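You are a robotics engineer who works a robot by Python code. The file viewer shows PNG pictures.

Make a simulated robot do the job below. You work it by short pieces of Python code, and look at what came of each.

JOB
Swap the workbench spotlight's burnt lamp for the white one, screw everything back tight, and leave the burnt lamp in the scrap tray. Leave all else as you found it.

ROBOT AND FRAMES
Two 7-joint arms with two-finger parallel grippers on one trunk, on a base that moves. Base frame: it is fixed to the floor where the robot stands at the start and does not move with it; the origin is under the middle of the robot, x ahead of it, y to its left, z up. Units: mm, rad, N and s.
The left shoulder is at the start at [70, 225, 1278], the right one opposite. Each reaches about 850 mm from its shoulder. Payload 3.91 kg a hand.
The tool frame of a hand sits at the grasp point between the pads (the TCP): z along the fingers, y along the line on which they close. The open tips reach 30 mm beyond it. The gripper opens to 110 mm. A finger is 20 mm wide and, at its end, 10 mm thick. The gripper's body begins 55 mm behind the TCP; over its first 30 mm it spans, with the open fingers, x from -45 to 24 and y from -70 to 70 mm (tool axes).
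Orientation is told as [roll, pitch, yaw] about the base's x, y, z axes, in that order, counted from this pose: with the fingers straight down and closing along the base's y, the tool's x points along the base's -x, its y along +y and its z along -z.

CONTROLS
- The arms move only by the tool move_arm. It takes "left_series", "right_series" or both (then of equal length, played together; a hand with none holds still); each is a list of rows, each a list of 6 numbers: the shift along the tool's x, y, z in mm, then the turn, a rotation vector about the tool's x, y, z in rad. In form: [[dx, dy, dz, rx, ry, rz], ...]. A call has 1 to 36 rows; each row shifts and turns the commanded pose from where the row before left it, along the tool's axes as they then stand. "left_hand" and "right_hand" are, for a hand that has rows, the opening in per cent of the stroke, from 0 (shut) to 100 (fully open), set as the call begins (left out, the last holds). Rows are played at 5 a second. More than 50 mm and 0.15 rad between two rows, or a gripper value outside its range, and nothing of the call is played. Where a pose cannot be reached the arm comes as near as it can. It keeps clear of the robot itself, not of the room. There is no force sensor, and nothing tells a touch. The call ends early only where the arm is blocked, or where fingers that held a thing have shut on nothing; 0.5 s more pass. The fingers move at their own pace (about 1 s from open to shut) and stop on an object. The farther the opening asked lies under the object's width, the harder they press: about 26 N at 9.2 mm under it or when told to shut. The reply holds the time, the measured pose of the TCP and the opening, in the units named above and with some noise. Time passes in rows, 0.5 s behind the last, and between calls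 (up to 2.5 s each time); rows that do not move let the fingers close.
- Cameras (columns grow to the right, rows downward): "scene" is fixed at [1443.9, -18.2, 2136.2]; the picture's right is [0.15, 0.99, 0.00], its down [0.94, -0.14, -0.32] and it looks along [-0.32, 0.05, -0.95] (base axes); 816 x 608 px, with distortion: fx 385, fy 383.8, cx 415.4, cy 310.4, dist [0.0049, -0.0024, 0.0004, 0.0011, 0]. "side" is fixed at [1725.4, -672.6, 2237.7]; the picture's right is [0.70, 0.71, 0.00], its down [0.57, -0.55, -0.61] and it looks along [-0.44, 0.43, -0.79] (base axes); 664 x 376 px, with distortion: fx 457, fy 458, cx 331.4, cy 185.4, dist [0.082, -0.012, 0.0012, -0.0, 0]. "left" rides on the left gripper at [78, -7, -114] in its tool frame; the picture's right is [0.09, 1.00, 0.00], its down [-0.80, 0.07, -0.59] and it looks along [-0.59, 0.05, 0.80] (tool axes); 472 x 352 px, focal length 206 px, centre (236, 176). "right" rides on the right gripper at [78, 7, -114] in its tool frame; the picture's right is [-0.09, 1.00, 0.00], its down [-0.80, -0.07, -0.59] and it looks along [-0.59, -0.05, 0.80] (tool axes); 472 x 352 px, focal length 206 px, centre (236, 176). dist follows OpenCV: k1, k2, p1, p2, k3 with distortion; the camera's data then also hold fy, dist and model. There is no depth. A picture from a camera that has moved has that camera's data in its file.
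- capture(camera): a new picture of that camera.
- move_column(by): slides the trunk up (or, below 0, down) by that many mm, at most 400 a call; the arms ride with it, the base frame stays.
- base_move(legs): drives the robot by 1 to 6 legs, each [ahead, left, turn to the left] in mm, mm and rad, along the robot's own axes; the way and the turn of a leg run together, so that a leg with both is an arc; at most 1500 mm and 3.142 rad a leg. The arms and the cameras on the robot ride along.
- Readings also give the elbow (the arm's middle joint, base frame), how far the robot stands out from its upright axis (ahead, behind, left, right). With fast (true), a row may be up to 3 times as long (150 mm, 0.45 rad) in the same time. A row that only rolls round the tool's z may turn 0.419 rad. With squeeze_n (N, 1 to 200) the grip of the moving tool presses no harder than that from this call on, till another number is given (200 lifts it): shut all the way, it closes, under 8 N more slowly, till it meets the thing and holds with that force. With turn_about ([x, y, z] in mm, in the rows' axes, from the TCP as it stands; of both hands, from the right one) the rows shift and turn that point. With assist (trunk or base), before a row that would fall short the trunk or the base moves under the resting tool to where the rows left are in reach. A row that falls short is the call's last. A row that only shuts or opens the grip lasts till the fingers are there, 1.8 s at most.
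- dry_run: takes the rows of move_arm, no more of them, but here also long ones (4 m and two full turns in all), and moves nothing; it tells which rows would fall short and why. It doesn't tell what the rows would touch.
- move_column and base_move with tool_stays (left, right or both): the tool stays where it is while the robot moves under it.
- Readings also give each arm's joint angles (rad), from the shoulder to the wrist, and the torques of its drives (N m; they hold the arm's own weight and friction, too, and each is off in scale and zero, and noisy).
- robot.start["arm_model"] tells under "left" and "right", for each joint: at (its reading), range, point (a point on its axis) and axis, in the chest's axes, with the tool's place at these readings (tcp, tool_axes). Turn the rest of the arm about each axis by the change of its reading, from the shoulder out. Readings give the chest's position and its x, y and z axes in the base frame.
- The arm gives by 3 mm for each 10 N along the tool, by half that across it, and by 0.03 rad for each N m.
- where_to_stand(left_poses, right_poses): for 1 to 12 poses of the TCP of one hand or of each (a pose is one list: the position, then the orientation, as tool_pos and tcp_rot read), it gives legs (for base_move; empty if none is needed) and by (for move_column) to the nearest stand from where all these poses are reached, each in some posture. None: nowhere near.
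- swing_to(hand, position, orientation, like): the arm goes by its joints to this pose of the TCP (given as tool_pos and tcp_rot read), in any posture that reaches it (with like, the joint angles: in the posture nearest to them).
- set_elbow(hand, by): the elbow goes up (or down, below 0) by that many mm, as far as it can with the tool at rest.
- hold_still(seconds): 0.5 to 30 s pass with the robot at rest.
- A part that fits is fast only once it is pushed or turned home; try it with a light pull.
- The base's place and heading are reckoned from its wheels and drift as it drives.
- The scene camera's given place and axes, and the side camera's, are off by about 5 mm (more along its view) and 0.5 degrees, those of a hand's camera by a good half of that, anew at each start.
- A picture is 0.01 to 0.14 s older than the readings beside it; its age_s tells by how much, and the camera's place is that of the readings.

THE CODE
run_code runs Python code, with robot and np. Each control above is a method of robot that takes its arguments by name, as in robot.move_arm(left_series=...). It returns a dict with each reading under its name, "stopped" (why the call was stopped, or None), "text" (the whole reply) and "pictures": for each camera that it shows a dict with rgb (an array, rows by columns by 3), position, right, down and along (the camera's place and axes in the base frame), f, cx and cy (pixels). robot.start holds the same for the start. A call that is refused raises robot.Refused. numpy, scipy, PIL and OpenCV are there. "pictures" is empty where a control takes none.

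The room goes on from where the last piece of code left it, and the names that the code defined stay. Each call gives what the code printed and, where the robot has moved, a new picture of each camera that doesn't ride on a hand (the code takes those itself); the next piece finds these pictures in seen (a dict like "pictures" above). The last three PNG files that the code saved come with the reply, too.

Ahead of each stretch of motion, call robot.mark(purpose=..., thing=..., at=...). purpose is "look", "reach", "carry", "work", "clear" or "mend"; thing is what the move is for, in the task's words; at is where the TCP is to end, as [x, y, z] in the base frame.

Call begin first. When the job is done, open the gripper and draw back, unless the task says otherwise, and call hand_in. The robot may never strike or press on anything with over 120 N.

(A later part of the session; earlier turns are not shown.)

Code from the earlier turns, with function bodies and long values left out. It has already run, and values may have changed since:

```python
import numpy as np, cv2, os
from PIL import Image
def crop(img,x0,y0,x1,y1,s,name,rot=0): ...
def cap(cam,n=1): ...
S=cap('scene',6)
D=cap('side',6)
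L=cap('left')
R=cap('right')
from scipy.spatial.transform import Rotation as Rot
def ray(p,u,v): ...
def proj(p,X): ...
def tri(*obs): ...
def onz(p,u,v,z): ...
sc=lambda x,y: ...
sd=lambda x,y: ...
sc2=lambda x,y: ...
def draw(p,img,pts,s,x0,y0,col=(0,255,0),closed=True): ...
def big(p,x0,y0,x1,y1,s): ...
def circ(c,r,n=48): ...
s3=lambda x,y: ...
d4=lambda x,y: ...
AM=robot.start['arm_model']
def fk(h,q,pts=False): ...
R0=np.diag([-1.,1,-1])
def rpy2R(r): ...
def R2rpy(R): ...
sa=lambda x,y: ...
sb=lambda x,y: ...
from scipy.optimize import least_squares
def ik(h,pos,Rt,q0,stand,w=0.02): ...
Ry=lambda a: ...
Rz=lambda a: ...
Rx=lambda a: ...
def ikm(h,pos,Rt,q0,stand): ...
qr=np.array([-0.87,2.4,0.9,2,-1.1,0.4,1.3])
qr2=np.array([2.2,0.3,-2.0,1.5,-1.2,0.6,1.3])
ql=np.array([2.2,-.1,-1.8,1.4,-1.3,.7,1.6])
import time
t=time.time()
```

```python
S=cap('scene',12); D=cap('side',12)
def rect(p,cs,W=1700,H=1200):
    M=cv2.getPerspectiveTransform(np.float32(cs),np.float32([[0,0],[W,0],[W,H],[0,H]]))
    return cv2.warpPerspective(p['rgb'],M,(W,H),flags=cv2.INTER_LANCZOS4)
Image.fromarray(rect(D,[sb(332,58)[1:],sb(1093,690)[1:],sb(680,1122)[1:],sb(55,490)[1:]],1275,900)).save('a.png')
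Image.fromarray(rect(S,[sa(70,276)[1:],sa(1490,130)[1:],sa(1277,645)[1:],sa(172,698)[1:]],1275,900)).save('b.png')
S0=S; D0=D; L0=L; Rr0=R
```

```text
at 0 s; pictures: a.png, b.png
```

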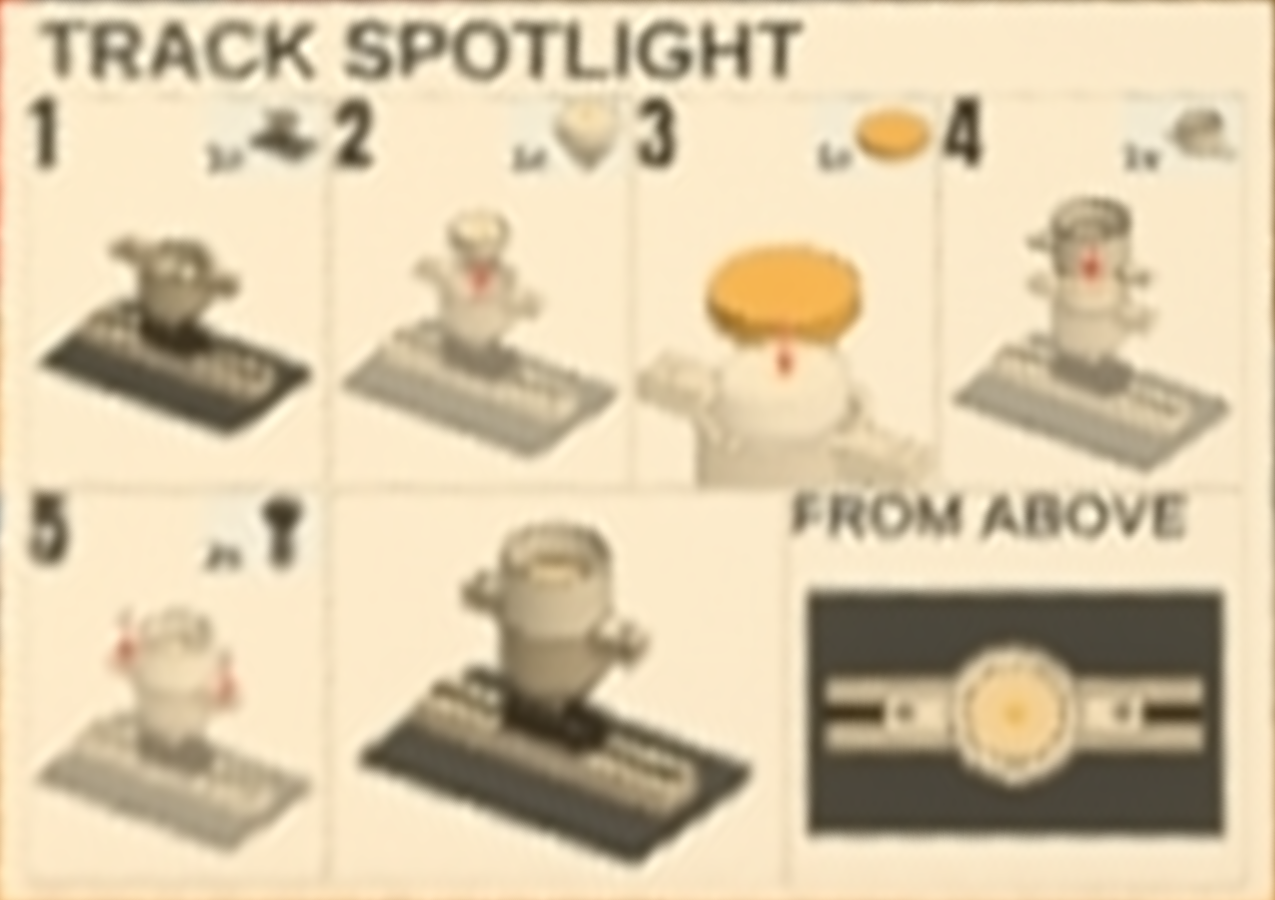

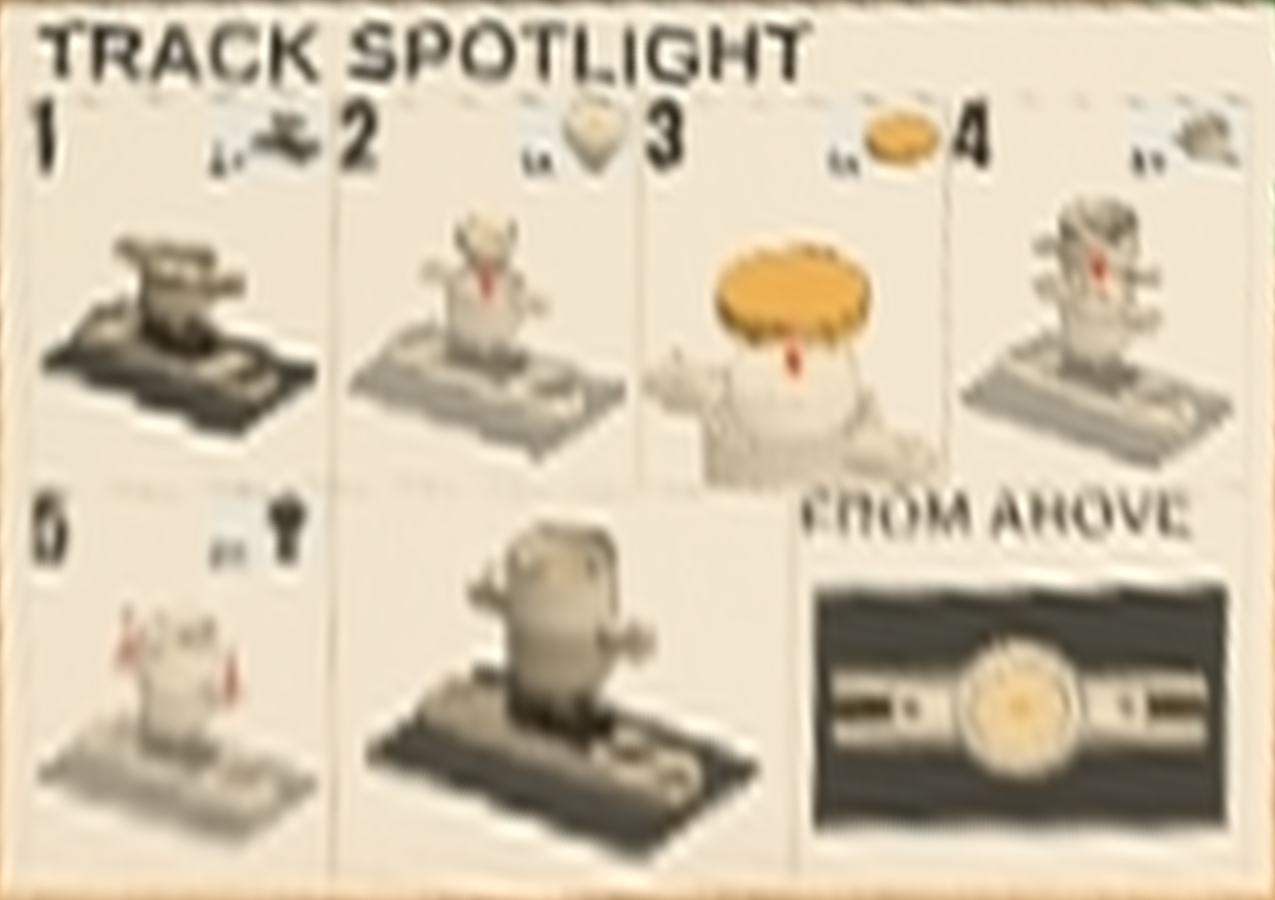

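```python
robot.mark(purpose='reach',thing='screwdriver',at=[974,-22,1235])
r=robot.base_move(legs=[[-50,-260,0],[530,-552,1.25]])
print(r['text'])
ST=r
L=cap('left',4); R=cap('right',4)
def up(p,s=3): return np.array(Image.fromarray(p['rgb']).resize((p['rgb'].shape[1]*s,p['rgb'].shape[0]*s),Image.LANCZOS))
Image.fromarray(up(L)).save('a.png'); Image.fromarray(up(R)).save('b.png')
print(R['r'].keys())
```

```text
clock: 5.6
left_tool_pos: [618.2, 124.1, 1210.2]
left_tcp_rot: [0.002, 0.0, 1.313]
left_finger_gap: 110.0
left_joint angles: [2.431, 0.559, -2.098, 1.726, -1.464, 0.689, 2.581]
left_joint torques: [13.98, -2.23, 7.29, -5.59, -0.15, 0.05, -0.3]
left_elbow: [368.2, -44.8, 1471.9]
right_tool_pos: [960.6, 7.4, 1235.2]
right_tcp_rot: [0.002, 0.003, 1.314]
right_finger_gap: 109.8
right_joint angles: [-0.564, 2.55, 0.972, 1.81, -1.456, 0.777, 2.58]
right_joint torques: [12.99, 2.12, 5.59, -4.9, 0.01, 0.06, 0.05]
right_elbow: [1084.1, -264.9, 1491.4]
trunk travel left (down, up): [-773.0, 167.0]
robot x, y, heading: [664.7, -381.3, 1.312]
stands out: [529.0, 265.0, 445.0, 459.0]
chest position: [665.6, -376.6, 1276.8]
chest axes: [[0.2547, 0.967, -0.0053], [-0.967, 0.2547, 0.0017], [0.0029, 0.0047, 1.0]]
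cut short: leg 2
dict_keys(['stopped', 'text', 'taken', 'pictures'])
at 6 s; pictures: scene, side, a.png, b.png
```

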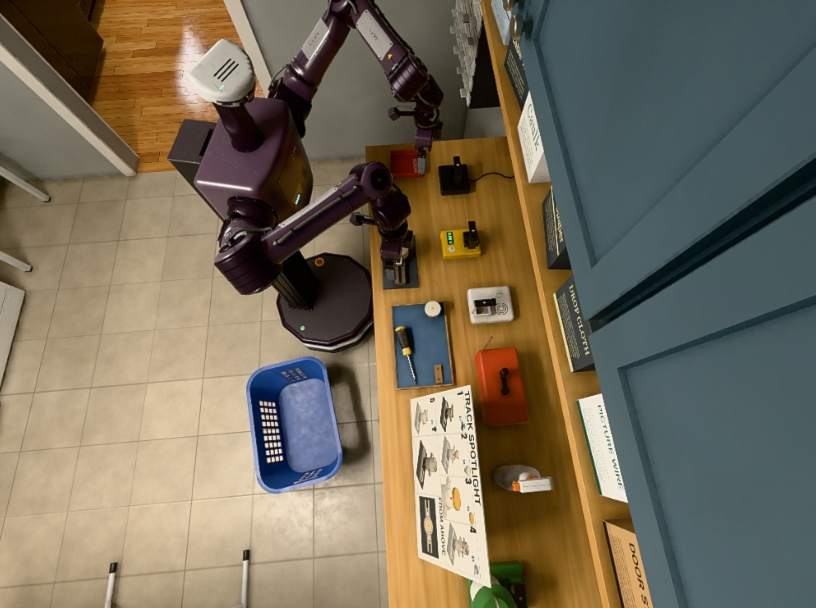

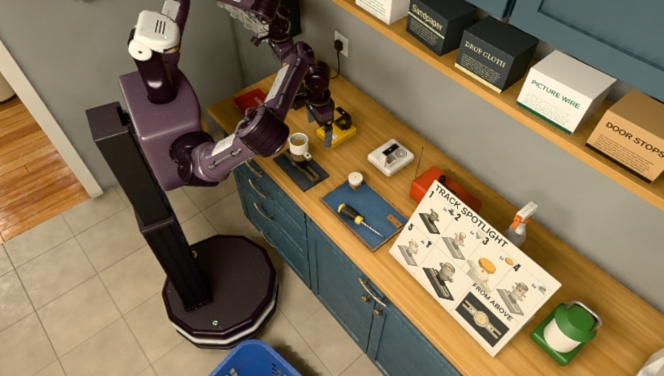

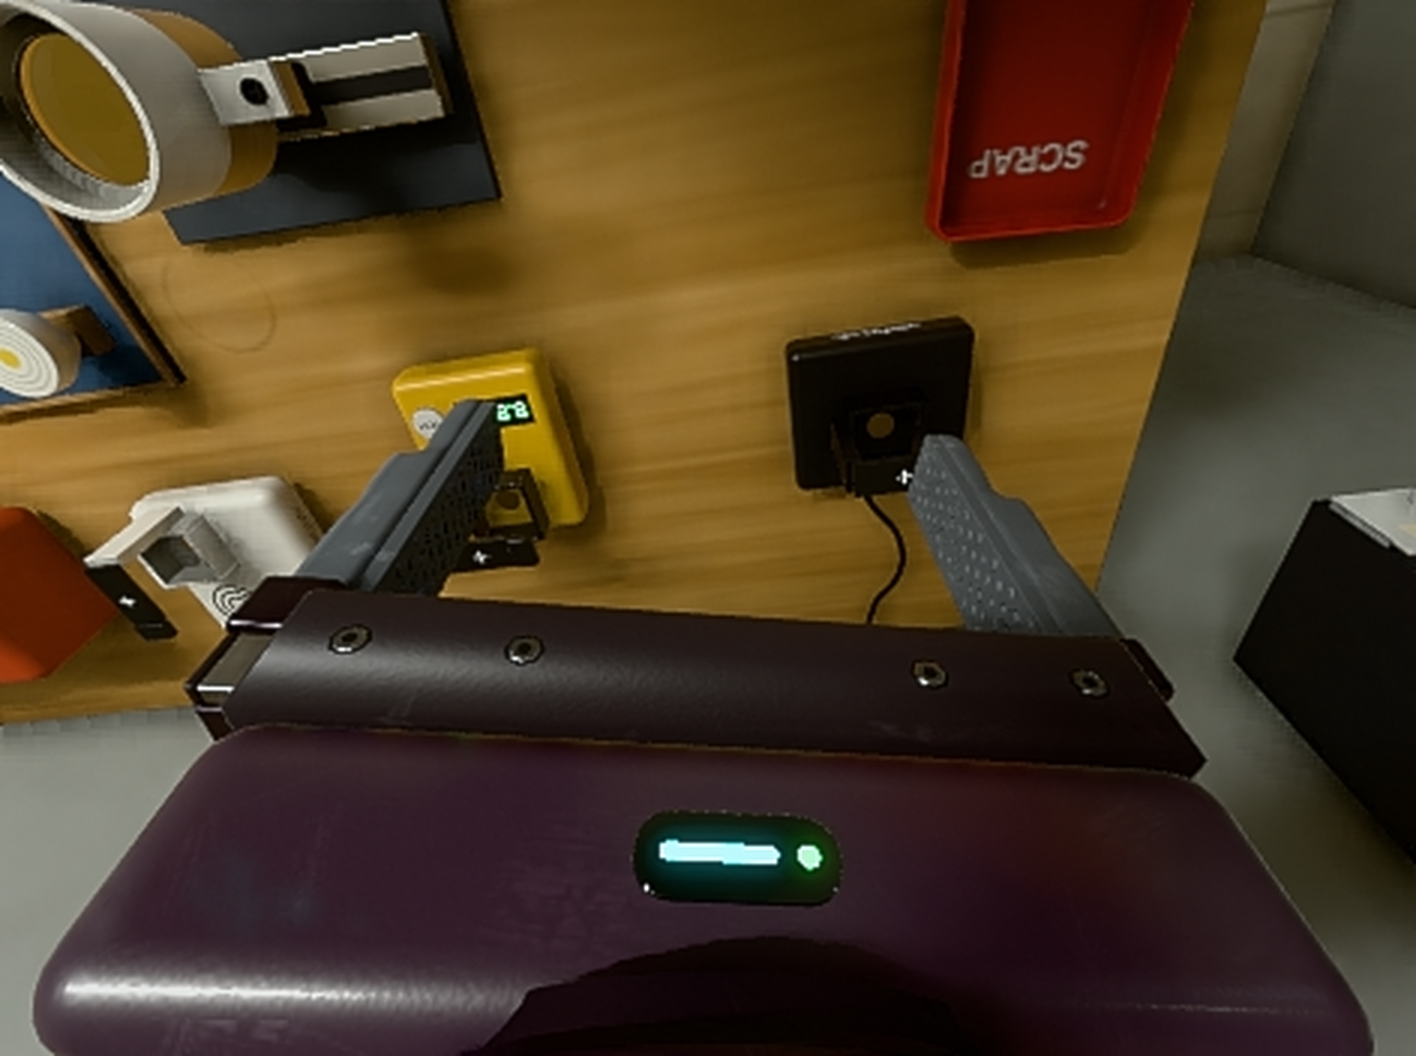

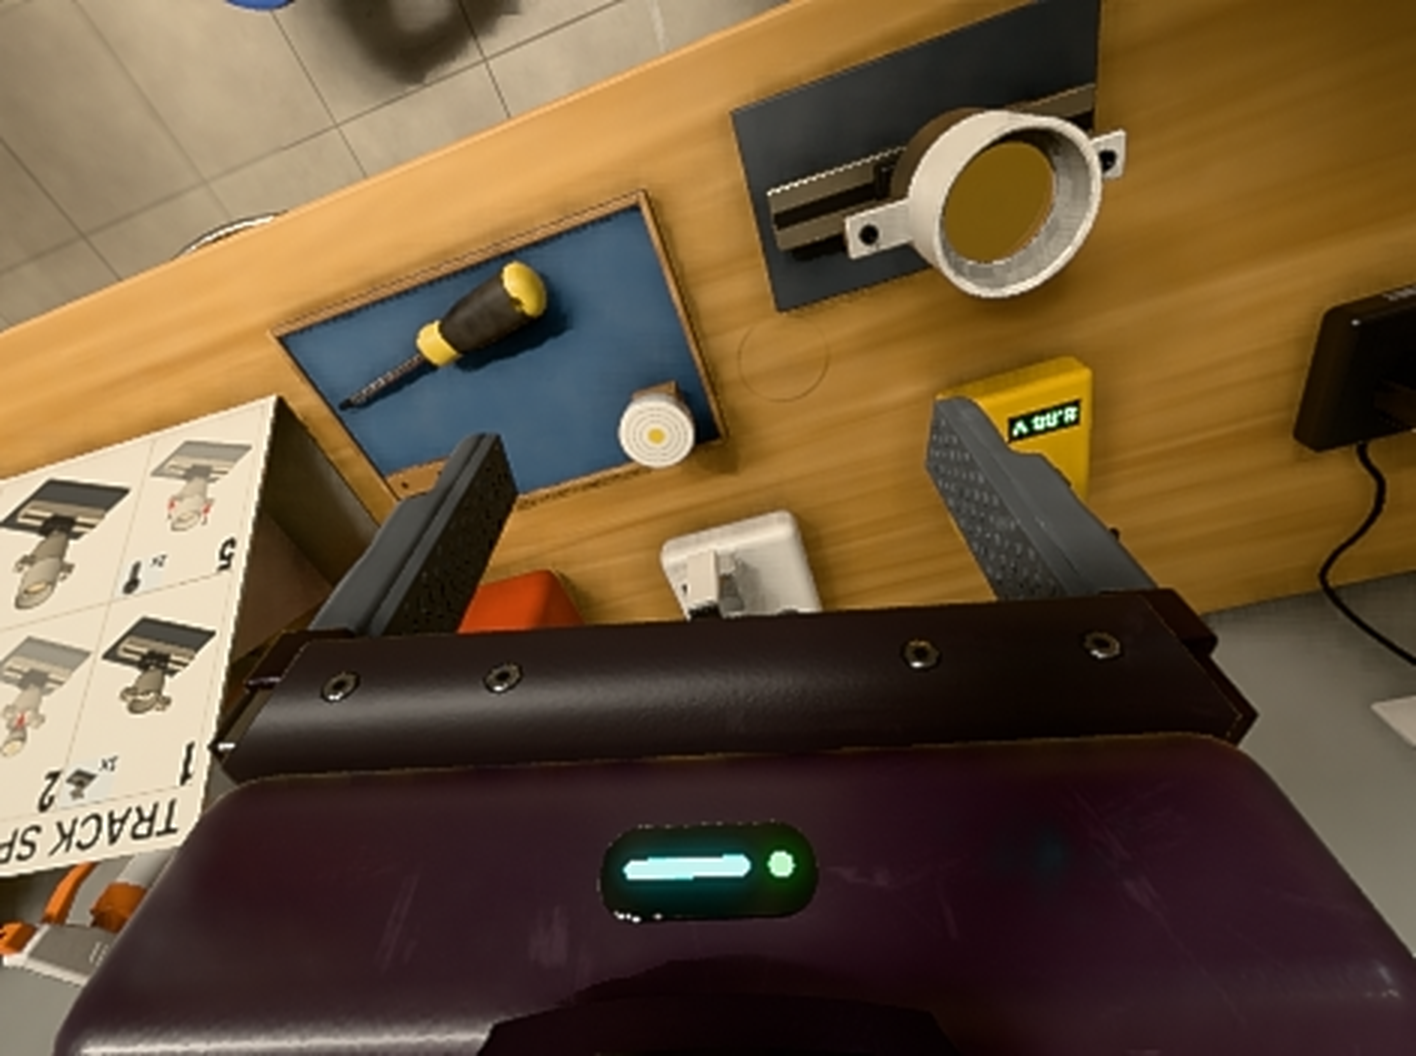

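```python
print(ST['stopped'],{k:v for k,v in ST.items() if k not in robot.start})
S=cap('scene',8); D=cap('side',8)
L1=cap('left',8); R1=cap('right',8)
d=np.clip(np.abs(S['rgb'].astype(int)-S0['rgb']*(S['rgb'][400:].mean()/S0['rgb'][400:].mean()))*3,0,255).astype(np.uint8)
a=big(S,230,220,470,520,3); b=big({'rgb':d},230,220,470,520,3)
for z in (30,200): draw(S,a,circ([664.7,-381.3,z],265),3,230,220)
Image.fromarray(np.hstack([a,b])).save('a.png')
Image.fromarray(big(R1,100,60,250,170,10)).save('b.png')
Image.fromarray(np.vstack([big(R1,250,20,400,110,10),big(L1,0,0,150,80,10)])).save('c.png')
```

```text
None {'cut short': 'leg 2'}
at 6 s; pictures: a.png, b.png, c.png
```

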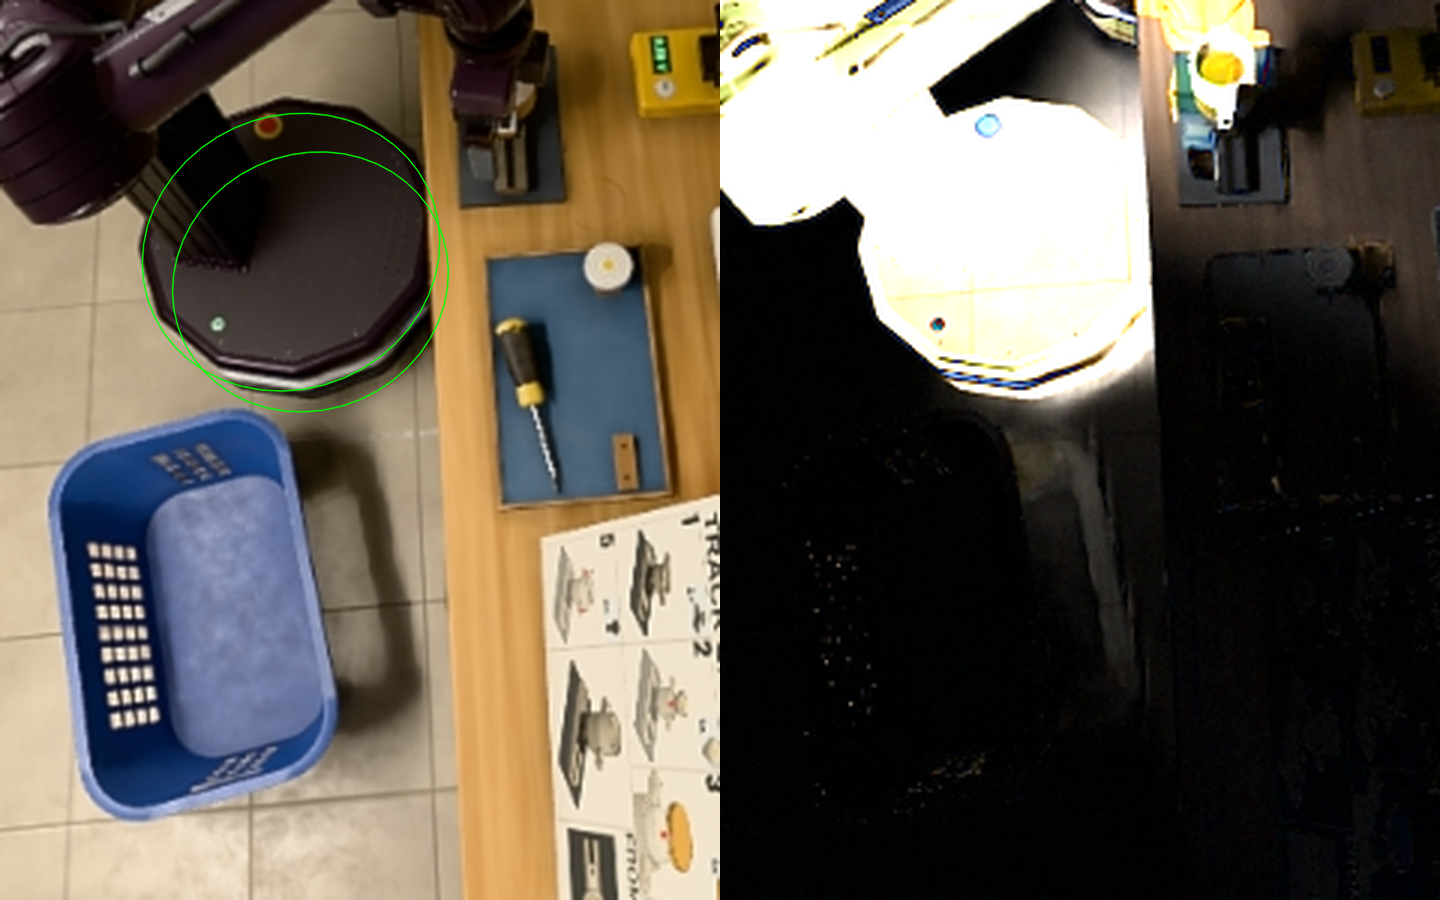

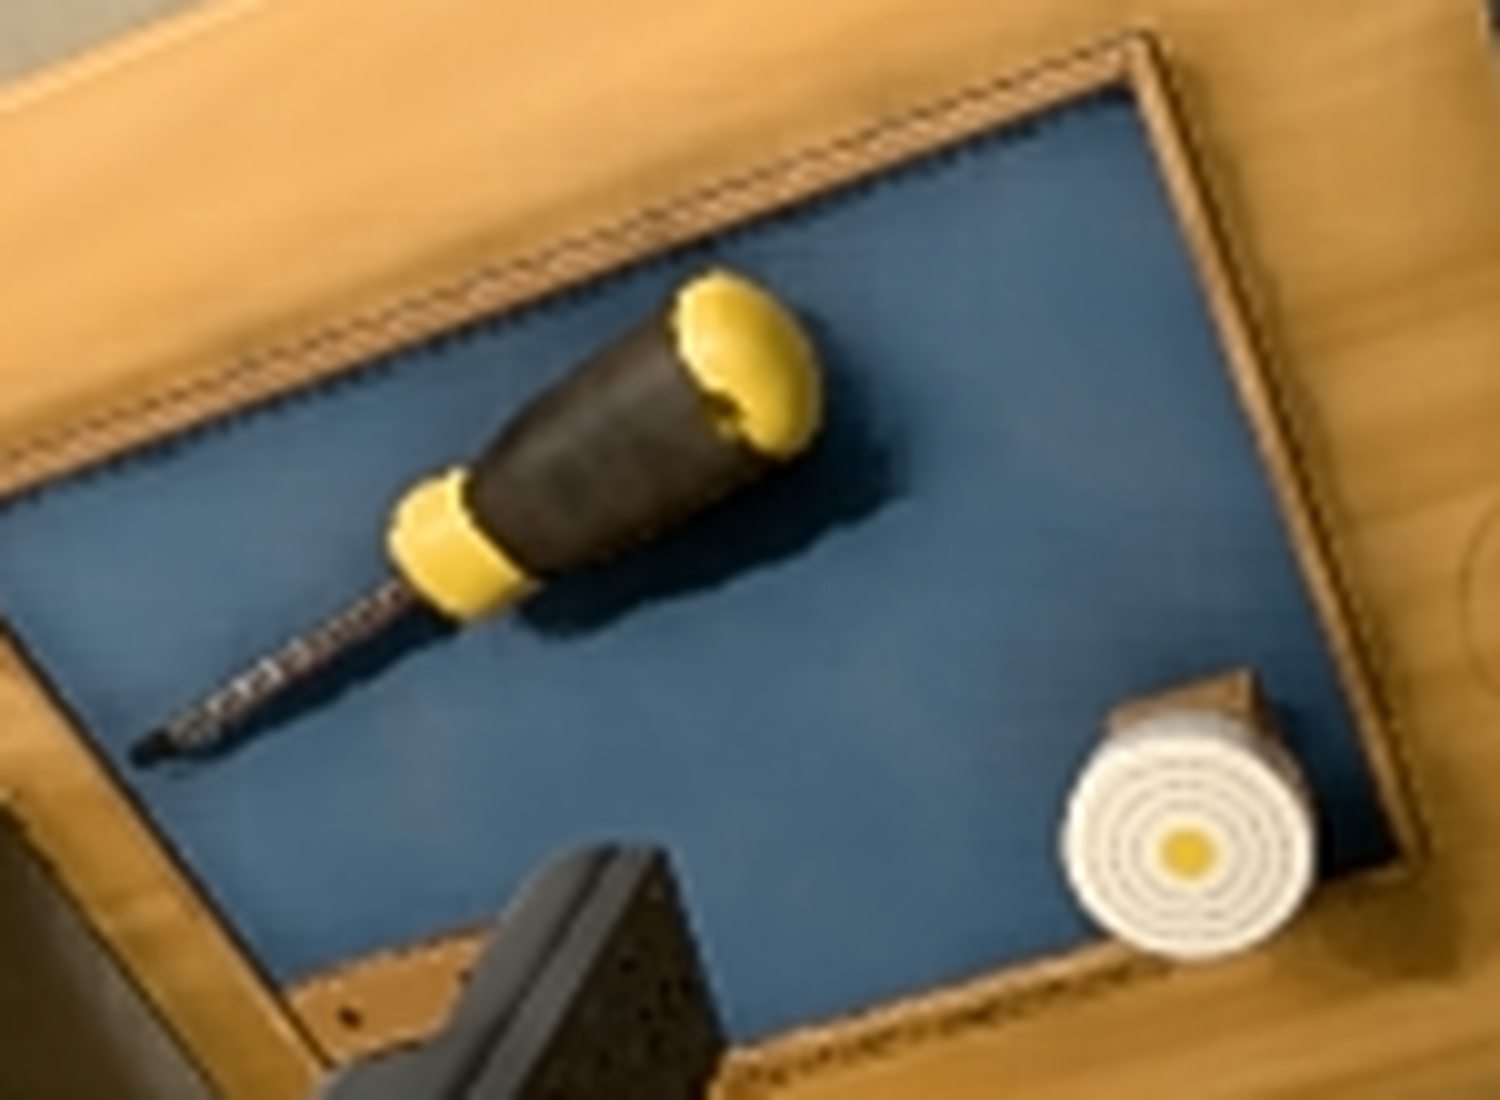

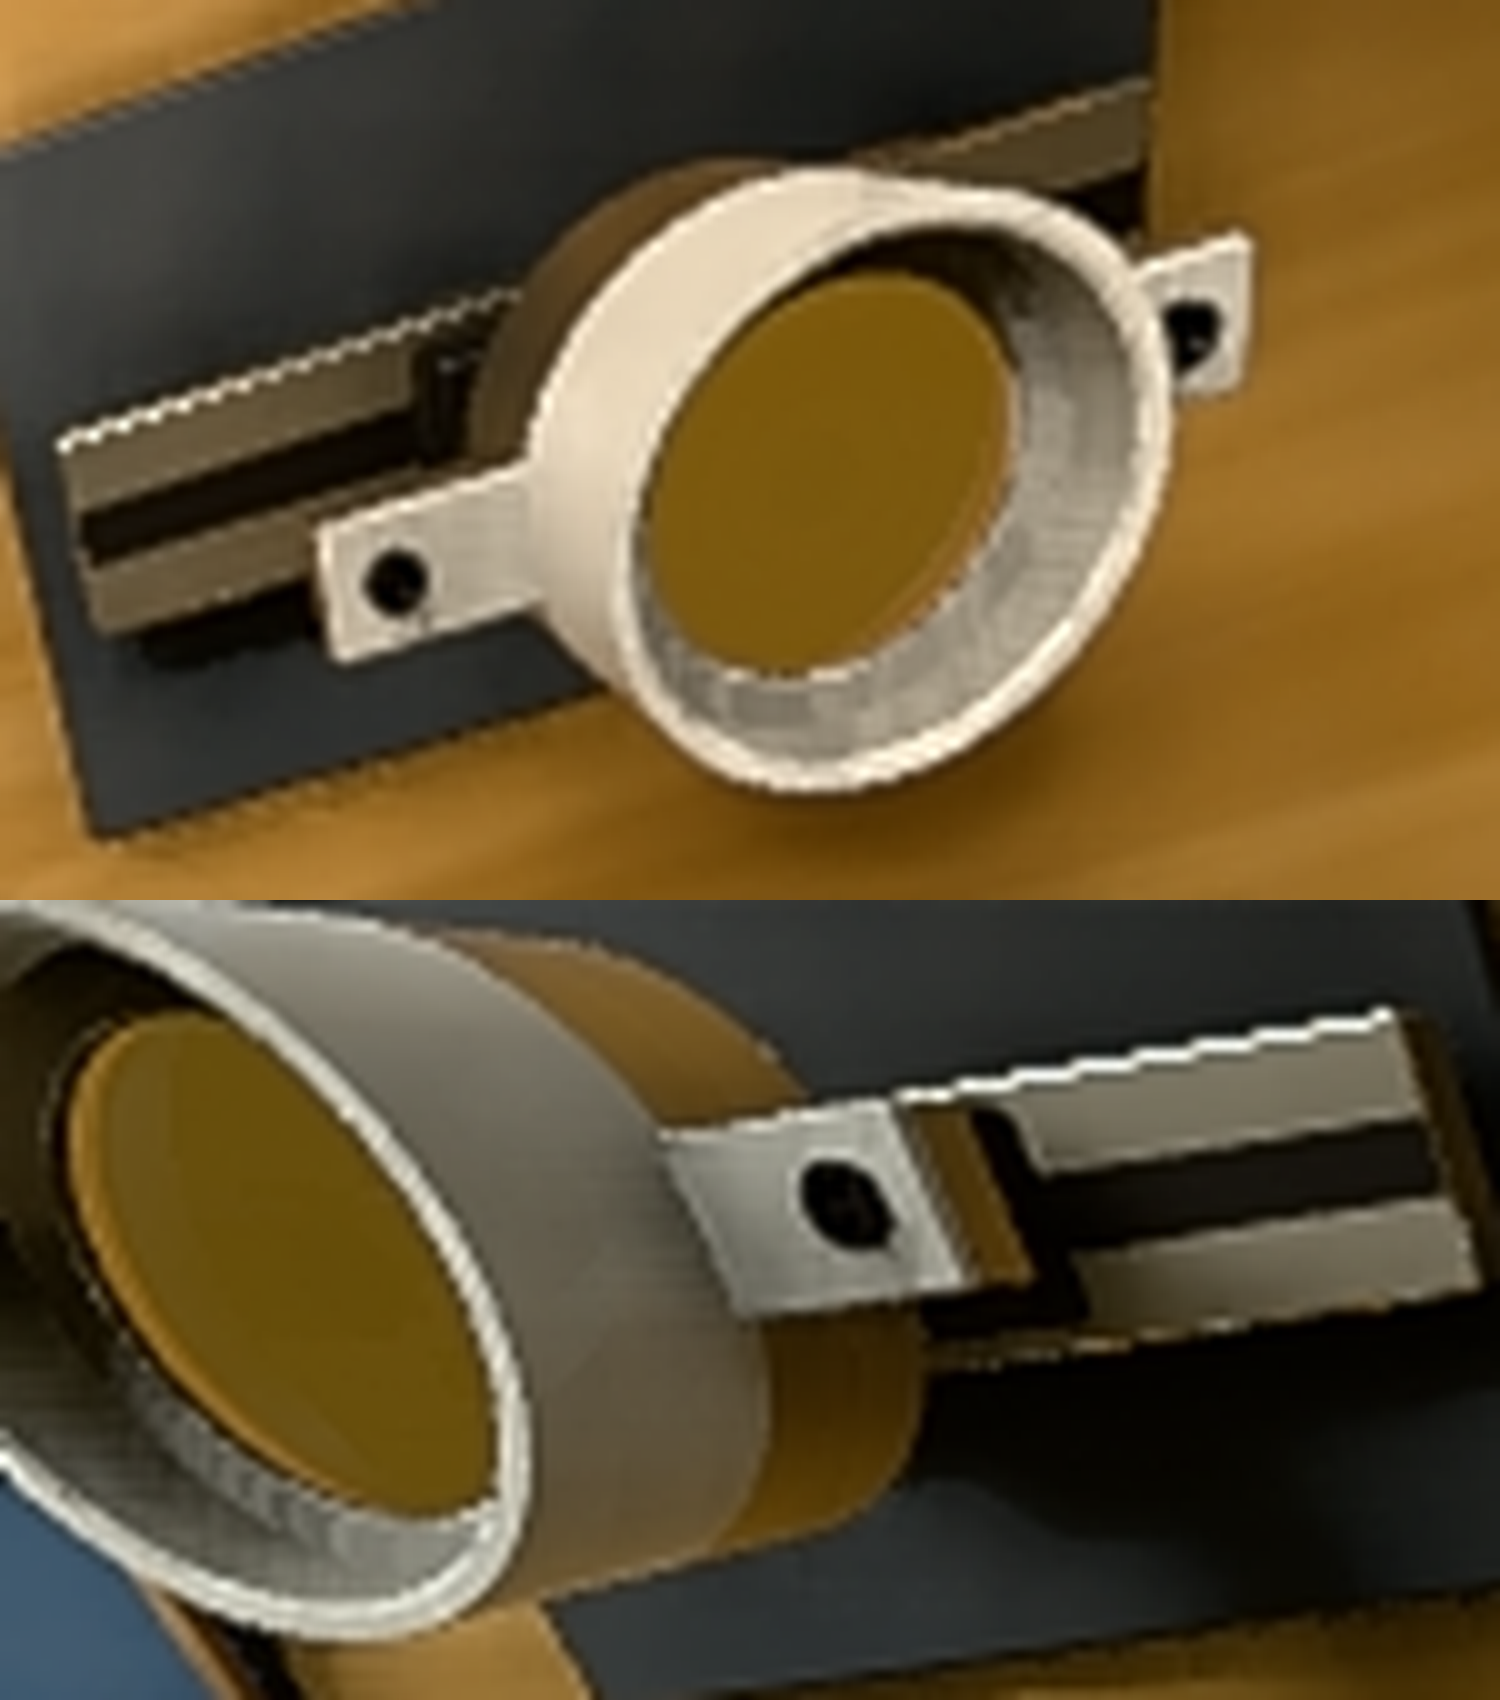

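```python
def px(p,x0,y0,s): return lambda x,y:(p,x0+x/s-.5,y0+y/s-.5)
for p in (L1,R1): p['cx']=235.5; p['cy']=175.5
rb=px(R1,100,60,10); rc=px(R1,250,20,10); lc=px(L1,0,-90,10); l3=px(L1,0,0,3); r3=px(R1,0,0,3)
print('s1',tri(rc(1190,335),lc(842,1203)))
print('ear1 a',tri(rc(1250,232),lc(888,1101)),tri(rc(1243,385),lc(968,1287)))
print('lamp',tri(rb(1188,853),l3(8,358)))
print('traycorner',tri(rb(1420,862),l3(183,385)))
print('plate',tri(rc(95,838),l3(181,242)))
print('track',tri(rc(1148,78),lc(1393,1015)))
for n,o,z in [('s2',rc(397,582),1032),('e',rc(317,525),1030),('e',rc(335,664),1030),('tip',rb(133,760),922),('shaft0',rb(410,592),928),('butt',rb(775,348),934),('ha',rb(668,312),934),('hb',rb(778,468),934),('ma',rb(545,385),932),('mb',rb(660,535),932),('na',rb(470,478),930),('nb',rb(545,578),930),('ca',rb(440,472),930),('cb',rb(520,600),930),('hole2',rb(348,1017),921),('tray c',rb(1140,38),920),('tray c',r3(270,335),920)]:
    print(n,onz(*o,z))
for uv in [(625,650),(800,790),(1168,420),(960,190),(700,330),(1000,715)]: print(onz(*rc(*uv),1070))
```

```text
s1 (array([ 778.64,   22.18, 1034.78]), array([0.96, 0.96]))
ear1 a (array([ 769.9 ,   13.81, 1031.18]), array([1.33, 1.33])) (array([ 770.45,   31.72, 1031.99]), array([1.08, 1.08]))
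lamp (array([1033.78,  109.75,  971.82]), array([1.06, 1.06]))
traycorner (array([998.37, 157.51, 914.7 ]), array([1.39, 1.39]))
plate (array([932.15,  73.33, 922.23]), array([1.14, 1.14]))
track (array([741.17,   7.72, 943.9 ]), array([1.18, 1.18]))
s2 [ 882.02   16.36 1032.  ]
e [ 890.84    5.78 1030.  ]
e [ 892.31   24.74 1030.  ]
tip [1261.     29.85  922.  ]
shaft0 [1175.68   16.64  928.  ]
butt [1076.63   -2.03  934.  ]
ha [1092.65  -14.85  934.  ]
hb [1087.56   18.64  934.  ]
ma [1123.38  -10.83  932.  ]
mb [1117.89   22.97  932.  ]
na [1148.86    0.1   930.  ]
nb [1146.2    23.23  930.  ]
ca [1153.88   -2.99  930.  ]
cb [1153.8    25.54  930.  ]
hole2 [1258.04  104.16  921.  ]
tray c [990.78 -25.71 920.  ]
tray c [1271.39  -31.89  920.  ]
[ 862.42   24.03 1070.  ]
[ 842.98   49.41 1070.  ]
[ 797.98   19.85 1070.  ]
[ 820.42  -12.58 1070.  ]
[ 849.56   -8.56 1070.  ]
[ 817.88   48.41 1070.  ]
at 6 s; pictures: none, as the robot has not moved
```

```python
print(onz(*r3(277,396),912))
stand=(665,-381,1.312,1277)
qR=np.array(ST['right_joint angles'])
def world(h,q):
    p,Rt,pts,_=fk(h,q,True); Rb=Rz(stand[2]); o=np.array([stand[0],stand[1],stand[3]])+Rb@[7,0,0]
    return Rb@p+o,Rb@Rt,pts@Rb.T+o
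for tp in [(1140,10,1130),(1090,0,1220)]:
    q,m=ikm('right',tp,Rz(3.31)@R0,qr2,stand); print(q,m)
    for t in np.linspace(0,1,9):
        p,Rt,pts=world('right',qR+(q-qR)*t); print(round(t,2),p,Rt[:,2],pts[3])
for n,p,Rt in [('drv',(1160,12,951),Rz(3.31)@R0),('hand',(830,0,1220),Ry(.785)@Rz(3.14)@R0),('cap',(830,17,1075),Rz(3.08)@R0),('s1',(780,22,1065),Rz(3.08)@R0),('lamp',(1034,110,985),Rz(3.08)@R0),('blk',(1258,104,955),Rz(1.5)@R0),('scrap',(455,75,985),Rz(2.26)@Ry(-.5)@R0)]:
    print(n,*ikm('right',p,Rt,qr2,stand))
```

```text
[1306.93    7.86  912.  ]
[ 2.41  0.85 -2.45  1.61 -1.38  0.51  0.14] 0.09
0.0 [ 959.71    3.16 1238.83] [ 0.    0.01 -1.  ] [1086.89 -266.4  1490.25]
0.12 [1103.02  -34.8  1277.3 ] [ 0.    0.15 -0.99] [1117.32 -367.21 1486.14]
0.25 [1193.53  -93.38 1260.59] [-0.1   0.28 -0.96] [1143.66 -443.37 1438.42]
0.38 [1220.51 -117.71 1198.95] [-0.27  0.37 -0.89] [1167.28 -474.66 1368.23]
0.5 [1192.    -93.51 1133.8 ] [-0.45  0.37 -0.81] [1187.09 -456.76 1304.74]
0.62 [1133.18  -47.07 1093.84] [-0.56  0.28 -0.78] [1199.53 -403.06 1273.77]
0.75 [1082.56   -9.36 1079.46] [-0.54  0.14 -0.83] [1199.8  -338.83 1288.07]
0.88 [1079.     10.   1086.14] [-0.34  0.03 -0.94] [1183.68 -291.39 1343.67]
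1.0 [1140.   10. 1130.] [-0.  0. -1.] [1148.96 -280.94 1422.71]
[ 2.66  0.69 -2.51  1.67 -1.43  0.74  0.21] 0.04
0.0 [ 959.71    3.16 1238.83] [ 0.    0.01 -1.  ] [1086.89 -266.4  1490.25]
0.12 [1099.83  -40.89 1282.27] [-0.03  0.16 -0.99] [1119.69 -375.14 1483.56]
0.25 [1178.19  -96.85 1265.78] [-0.18  0.31 -0.93] [1147.87 -452.06 1427.37]
0.38 [1187.79 -107.76 1210.86] [-0.39  0.4  -0.83] [1172.94 -473.85 1350.65]
0.5 [1141.16  -71.47 1164.81] [-0.59  0.37 -0.71] [1192.66 -440.07 1290.7 ]
0.62 [1068.94  -25.63 1147.83] [-0.69  0.23 -0.69] [1201.46 -373.3  1276.34]
0.75 [1015.06    1.67 1148.75] [-0.62  0.06 -0.78] [1192.84 -308.3  1315.62]
0.88 [1019.06   10.89 1164.26] [-0.36 -0.02 -0.93] [1162.29 -276.93 1393.99]
1.0 [1089.99    0.01 1219.99] [-0.  0. -1.] [1109.13 -296.32 1481.8 ]
drv [ 1.85  0.97 -2.21  1.5  -1.18  0.19  0.09] 0.29
hand [ 2.15  0.95 -1.83  2.   -0.83  0.85  1.23] 0.51
cap [ 2.25  0.31 -2.14  1.93 -1.03  0.48  1.37] 0.42
s1 [ 2.21  0.17 -2.11  1.87 -1.    0.49  1.47] 0.46
lamp [ 1.88  0.53 -2.22  1.37 -1.15  0.36  0.63] 0.32
blk [ 1.6   0.49 -2.31  0.48 -1.21  0.64  1.48] 0.25
scrap [ 1.17 -0.4  -1.41  1.15 -1.13 -0.68  1.85] -10
at 6 s; pictures: none, as the robot has not moved
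```

```python
robot.mark(purpose='reach',thing='screwdriver',at=[1160,12,951])
q,m=ikm('right',(1140,10,1130),Rz(3.31)@R0,qr2,stand)
r=robot.swing_to(hand='right',position=[1140,10,1130],orientation=[0,0,3.31-2*np.pi],like=[float(x) for x in q])
print(r['text']); ST=r
R2=cap('right',8)
print({k:v for k,v in R2.items() if k not in('rgb','r')})
Image.fromarray(up(R2)).save('a.png')
ps=[robot.capture(camera='right')['pictures']['right'] for i in range(5)]
for p in ps: print(p['position'],np.round(p['along'],5).tolist())
```

```text
clock: 12.7
left_tool_pos: [617.6, 123.0, 1210.7]
left_tcp_rot: [0.002, 0.0, 1.313]
left_finger_gap: 110.0
left_joint angles: [2.431, 0.555, -2.103, 1.721, -1.459, 0.691, 2.58]
left_joint torques: [13.98, -2.39, 6.92, -5.06, -0.14, 0.05, -0.22]
left_elbow: [372.9, -46.9, 1471.9]
right_tool_pos: [1139.4, 9.5, 1130.1]
right_tcp_rot: [0.004, -0.003, -2.971]
right_finger_gap: 109.8
right_joint angles: [2.464, 0.831, -2.513, 1.623, -1.339, 0.541, 0.152]
right_joint torques: [14.98, -5.89, 5.84, -3.37, -0.15, 0.12, 0.02]
right_elbow: [1143.1, -287.4, 1431.4]
trunk travel left (down, up): [-773.0, 167.0]
robot x, y, heading: [664.3, -381.5, 1.312]
stands out: [569.0, 265.0, 445.0, 519.0]
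chest position: [664.7, -377.4, 1276.6]
chest axes: [[0.2553, 0.9669, -0.0041], [-0.9669, 0.2553, 0.0007], [0.0017, 0.0038, 1.0]]
{'position': array([1218.3,   17.7, 1243.2]), 'right': array([ 0.08, -1.  ,  0.  ]), 'down': array([-0.8 , -0.07,  0.6 ]), 'along': array([-0.59, -0.05, -0.8 ]), 'f': 206.2, 'cx': 236.0, 'cy': 176.0, 'age_s': 0.049}
[1218.3   17.7 1243.2] [-0.5937, -0.0516, -0.8031]
[1218.3   17.7 1243.2] [-0.5937, -0.0516, -0.8031]
[1218.3   17.7 1243.2] [-0.5937, -0.0516, -0.8031]
[1218.3   17.7 1243.2] [-0.5937, -0.0516, -0.8031]
[1218.3   17.7 1243.2] [-0.5937, -0.0516, -0.8031]
at 13 s; pictures: scene, side, a.png
```

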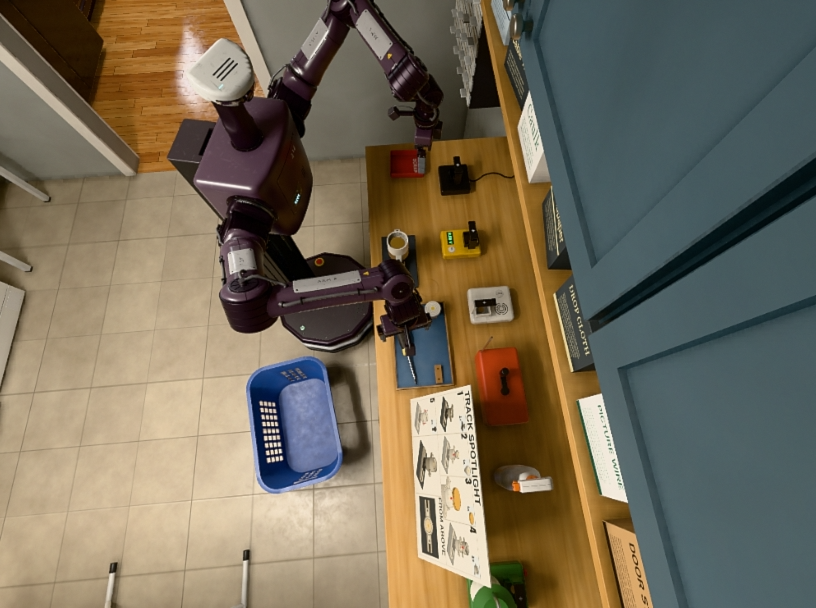

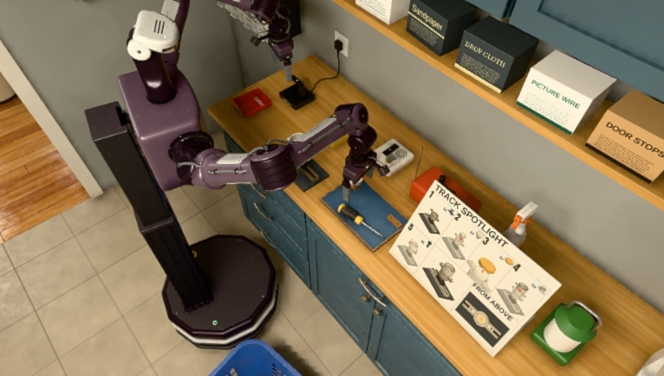

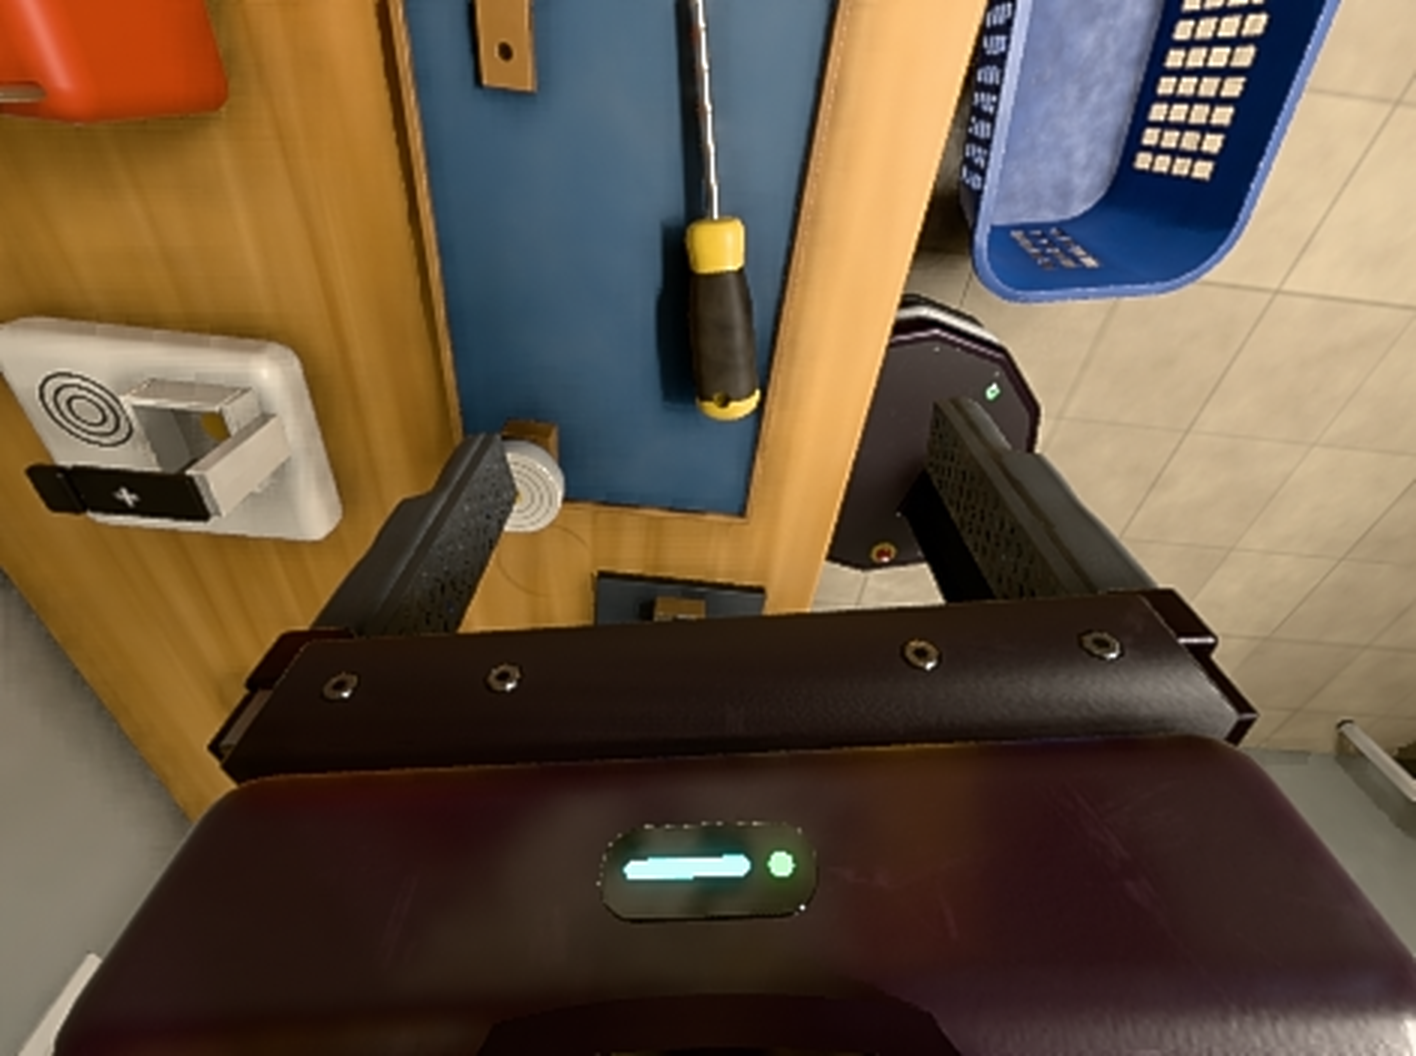

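```python
_cap=cap
def cap(cam,n=6):
    p=_cap(cam,n)
    if cam in('left','right'): p['cx']=235.5; p['cy']=175.5; p['hand']=cam
    return p
R2['cx']=235.5;R2['cy']=175.5; R2['hand']='right'; R1['hand']='right'; L1['hand']='left'
Image.fromarray(big(R2,140,60,280,215,8)).save('a.png')
q3=px(R2,0,0,3)
print('tray',tri(rb(1140,38),q3(750,519)))
print('hang hole',tri(rb(722,410),q3(720,399)))
print('plate',tri(rc(95,838),q3(597,577),l3(181,242)))
print('plate',tri(r3(732,112),q3(765,592)))
for n,o,z in [('sh',q3(697,0),925),('sh',q3(712,215),928),('c',q3(687,232),930),('c',q3(744,230),930),('c',q3(691,270),930),('c',q3(744,266),930),('h',q3(690,320),932),('h',q3(754,316),932),('h',q3(696,405),932),('h',q3(760,398),932),('b',q3(728,420),932),('hole',q3(505,51),921),('blk',q3(483,87),921),('blk',q3(536,91),921)]:
    print(n,onz(*o,z))
```

```text
tray (array([990.72, -27.49, 923.43]), array([1.5, 1.5]))
hang hole (array([1085.11,    0.62,  953.29]), array([0.89, 0.89]))
plate (array([932.29,  72.09, 921.91]), array([0.51, 2.52, 2.36]))
plate (array([926.19, -46.63, 919.93]), array([1.22, 1.22]))
sh [1239.67   22.96  925.  ]
sh [1164.62   10.54  928.  ]
c [1156.86   21.55  930.  ]
c [1159.9    -4.78  930.  ]
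c [1140.24   18.58  930.  ]
c [1144.16   -6.64  930.  ]
h [1116.91   17.48  932.  ]
h [1121.53  -14.25  932.  ]
h [1071.03   11.18  932.  ]
h [1077.98  -23.11  932.  ]
b [1063.48   -7.16  932.  ]
hole [1217.35  100.74  921.  ]
blk [1204.34  111.38  921.  ]
blk [1204.8    89.12  921.  ]
at 13 s; pictures: a.png
```

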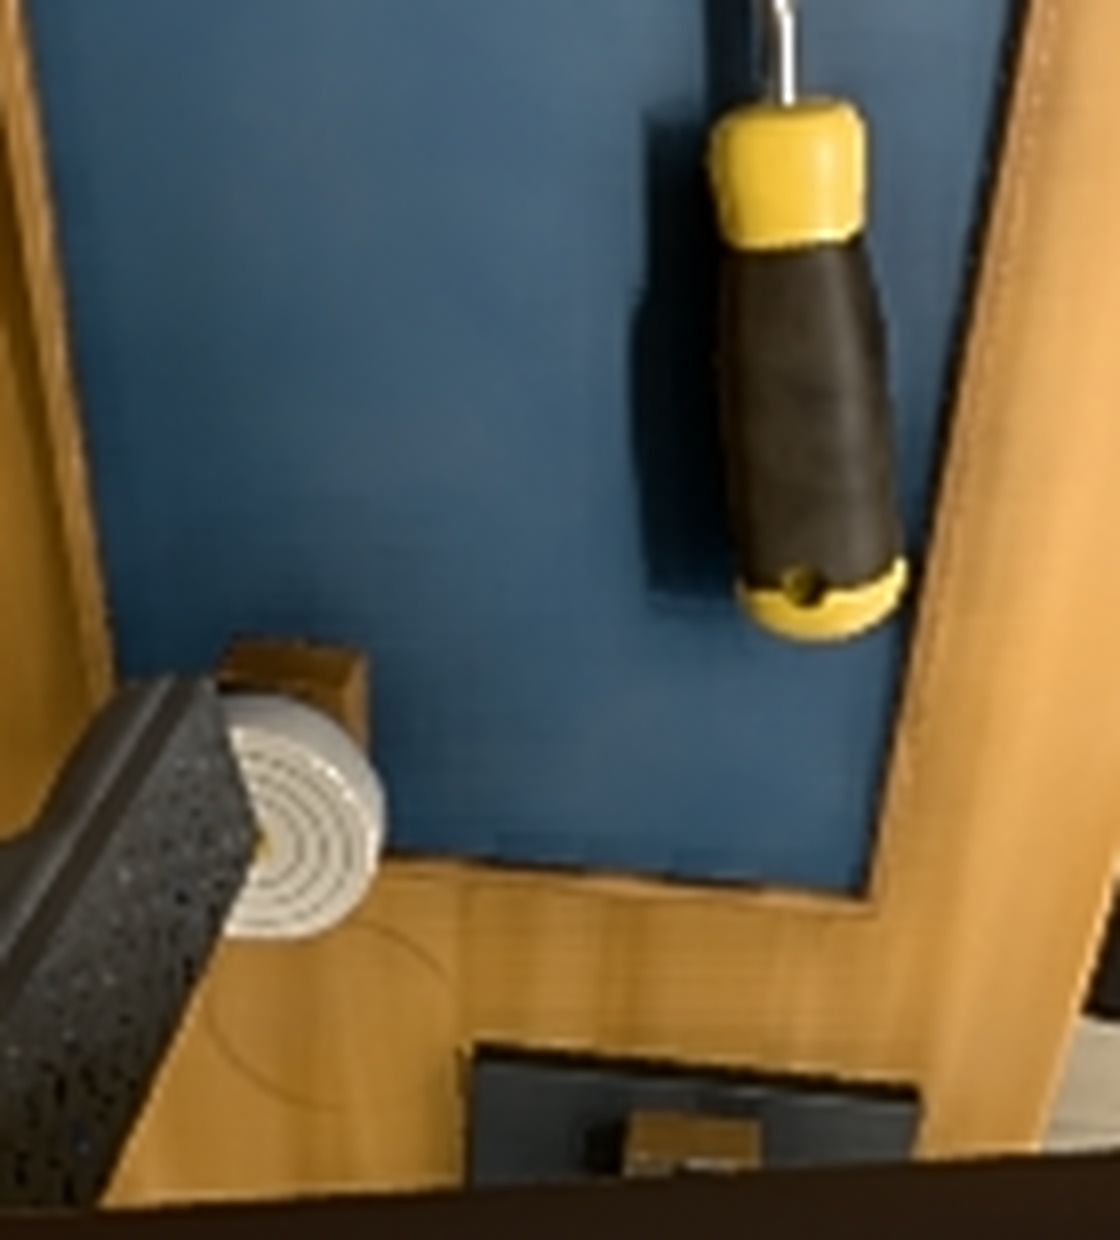

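```python
CMD={'left':(np.array([617.9,123.5,1210.5]),rpy2R([0.002,0,1.313])),'right':(np.array([1140.,10,1130]),Rz(3.31)@R0)}
def meas(h,r=None):
    r=r or ST; return np.array(r[h+'_tool_pos'],float),rpy2R(r[h+'_tcp_rot'])
def seg(a,b,v=40,w=0.14,n=None,ease=True):
    (p0,Ra),(p1,Rb)=a,b; p0=np.array(p0,float); p1=np.array(p1,float)
    rv=Rot.from_matrix(Ra.T@Rb).as_rotvec(); k=1.25 if ease else 1
    if n is None: n=int(max(1,np.ceil(k*max(np.linalg.norm(p1-p0)/v,np.linalg.norm(rv)/w))))
    ts=np.arange(1,n+1)/n
    if ease: ts=0.5*ts+0.5*(3*ts**2-2*ts**3)
    return [(p0+(p1-p0)*t,Ra@Rot.from_rotvec(rv*t).as_matrix()) for t in ts]
def torows(start,poses):
    p,Rm=start; rows=[]
    for p1,R1_ in poses:
        rows.append([round(float(x),6) for x in np.r_[Rm.T@(np.array(p1)-p),Rot.from_matrix(Rm.T@R1_).as_rotvec()]]); p,Rm=np.array(p1,float),R1_
    return rows
LOG=[]
def play(left=None,right=None,quiet=False,**kw):
    global ST
    P={h:list(v) for h,v in (('left',left),('right',right)) if v}
    n=max(len(v) for v in P.values())
    for h in P:
        P[h]+= [P[h][-1]]*(n-len(P[h])); kw[h+'_series']=torows(CMD[h],P[h])
    r=robot.move_arm(**kw); ST=r
    extra={k:v for k,v in r.items() if k not in robot.start}
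    if r['stopped'] or extra: print('!!',r['stopped'],extra)
    for h in P:
        CMD[h]=(np.array(P[h][-1][0],float),P[h][-1][1])
        if not quiet: show(h)
    LOG.append((dict(CMD),{k:v for k,v in r.items() if k!='pictures'}))
    return r
def show(h):
    p,Rm=meas(h)
    print(h,'t',ST['clock'],'pos',p,'err',p-CMD[h][0],'rot err(mrad)',np.round(1000*Rot.from_matrix(Rm@CMD[h][1].T).as_rotvec()),'gap',ST[h+'_finger_gap'],'\n   q',ST[h+'_joint angles'],'tau',ST[h+'_joint torques'])
robot.mark(purpose='reach',thing='screwdriver',at=[1155,10,955])
r=play(right=seg(CMD['right'],((1155,10,1005),Rz(3.31)@R0),v=35),right_hand=50)
print(r['pictures'].keys())
R3=cap('right'); Image.fromarray(up(R3)).save('a.png')
```

```text
!! None {"right joints allow a turn about the tool's z of": [2.967, -3.142]}
right t 14.2 pos [1153.5    9.  1003.2] err [-1.5 -1.  -1.8] rot err(mrad) [1. 3. 1.] gap 55.2 
   q [2.075, 0.967, -2.33, 1.592, -1.227, 0.271, 0.136] tau [15.82, -4.25, 6.47, -1.42, 0.02, 0.0, 0.08]
dict_keys([])
at 14 s; pictures: scene, side, a.png
```

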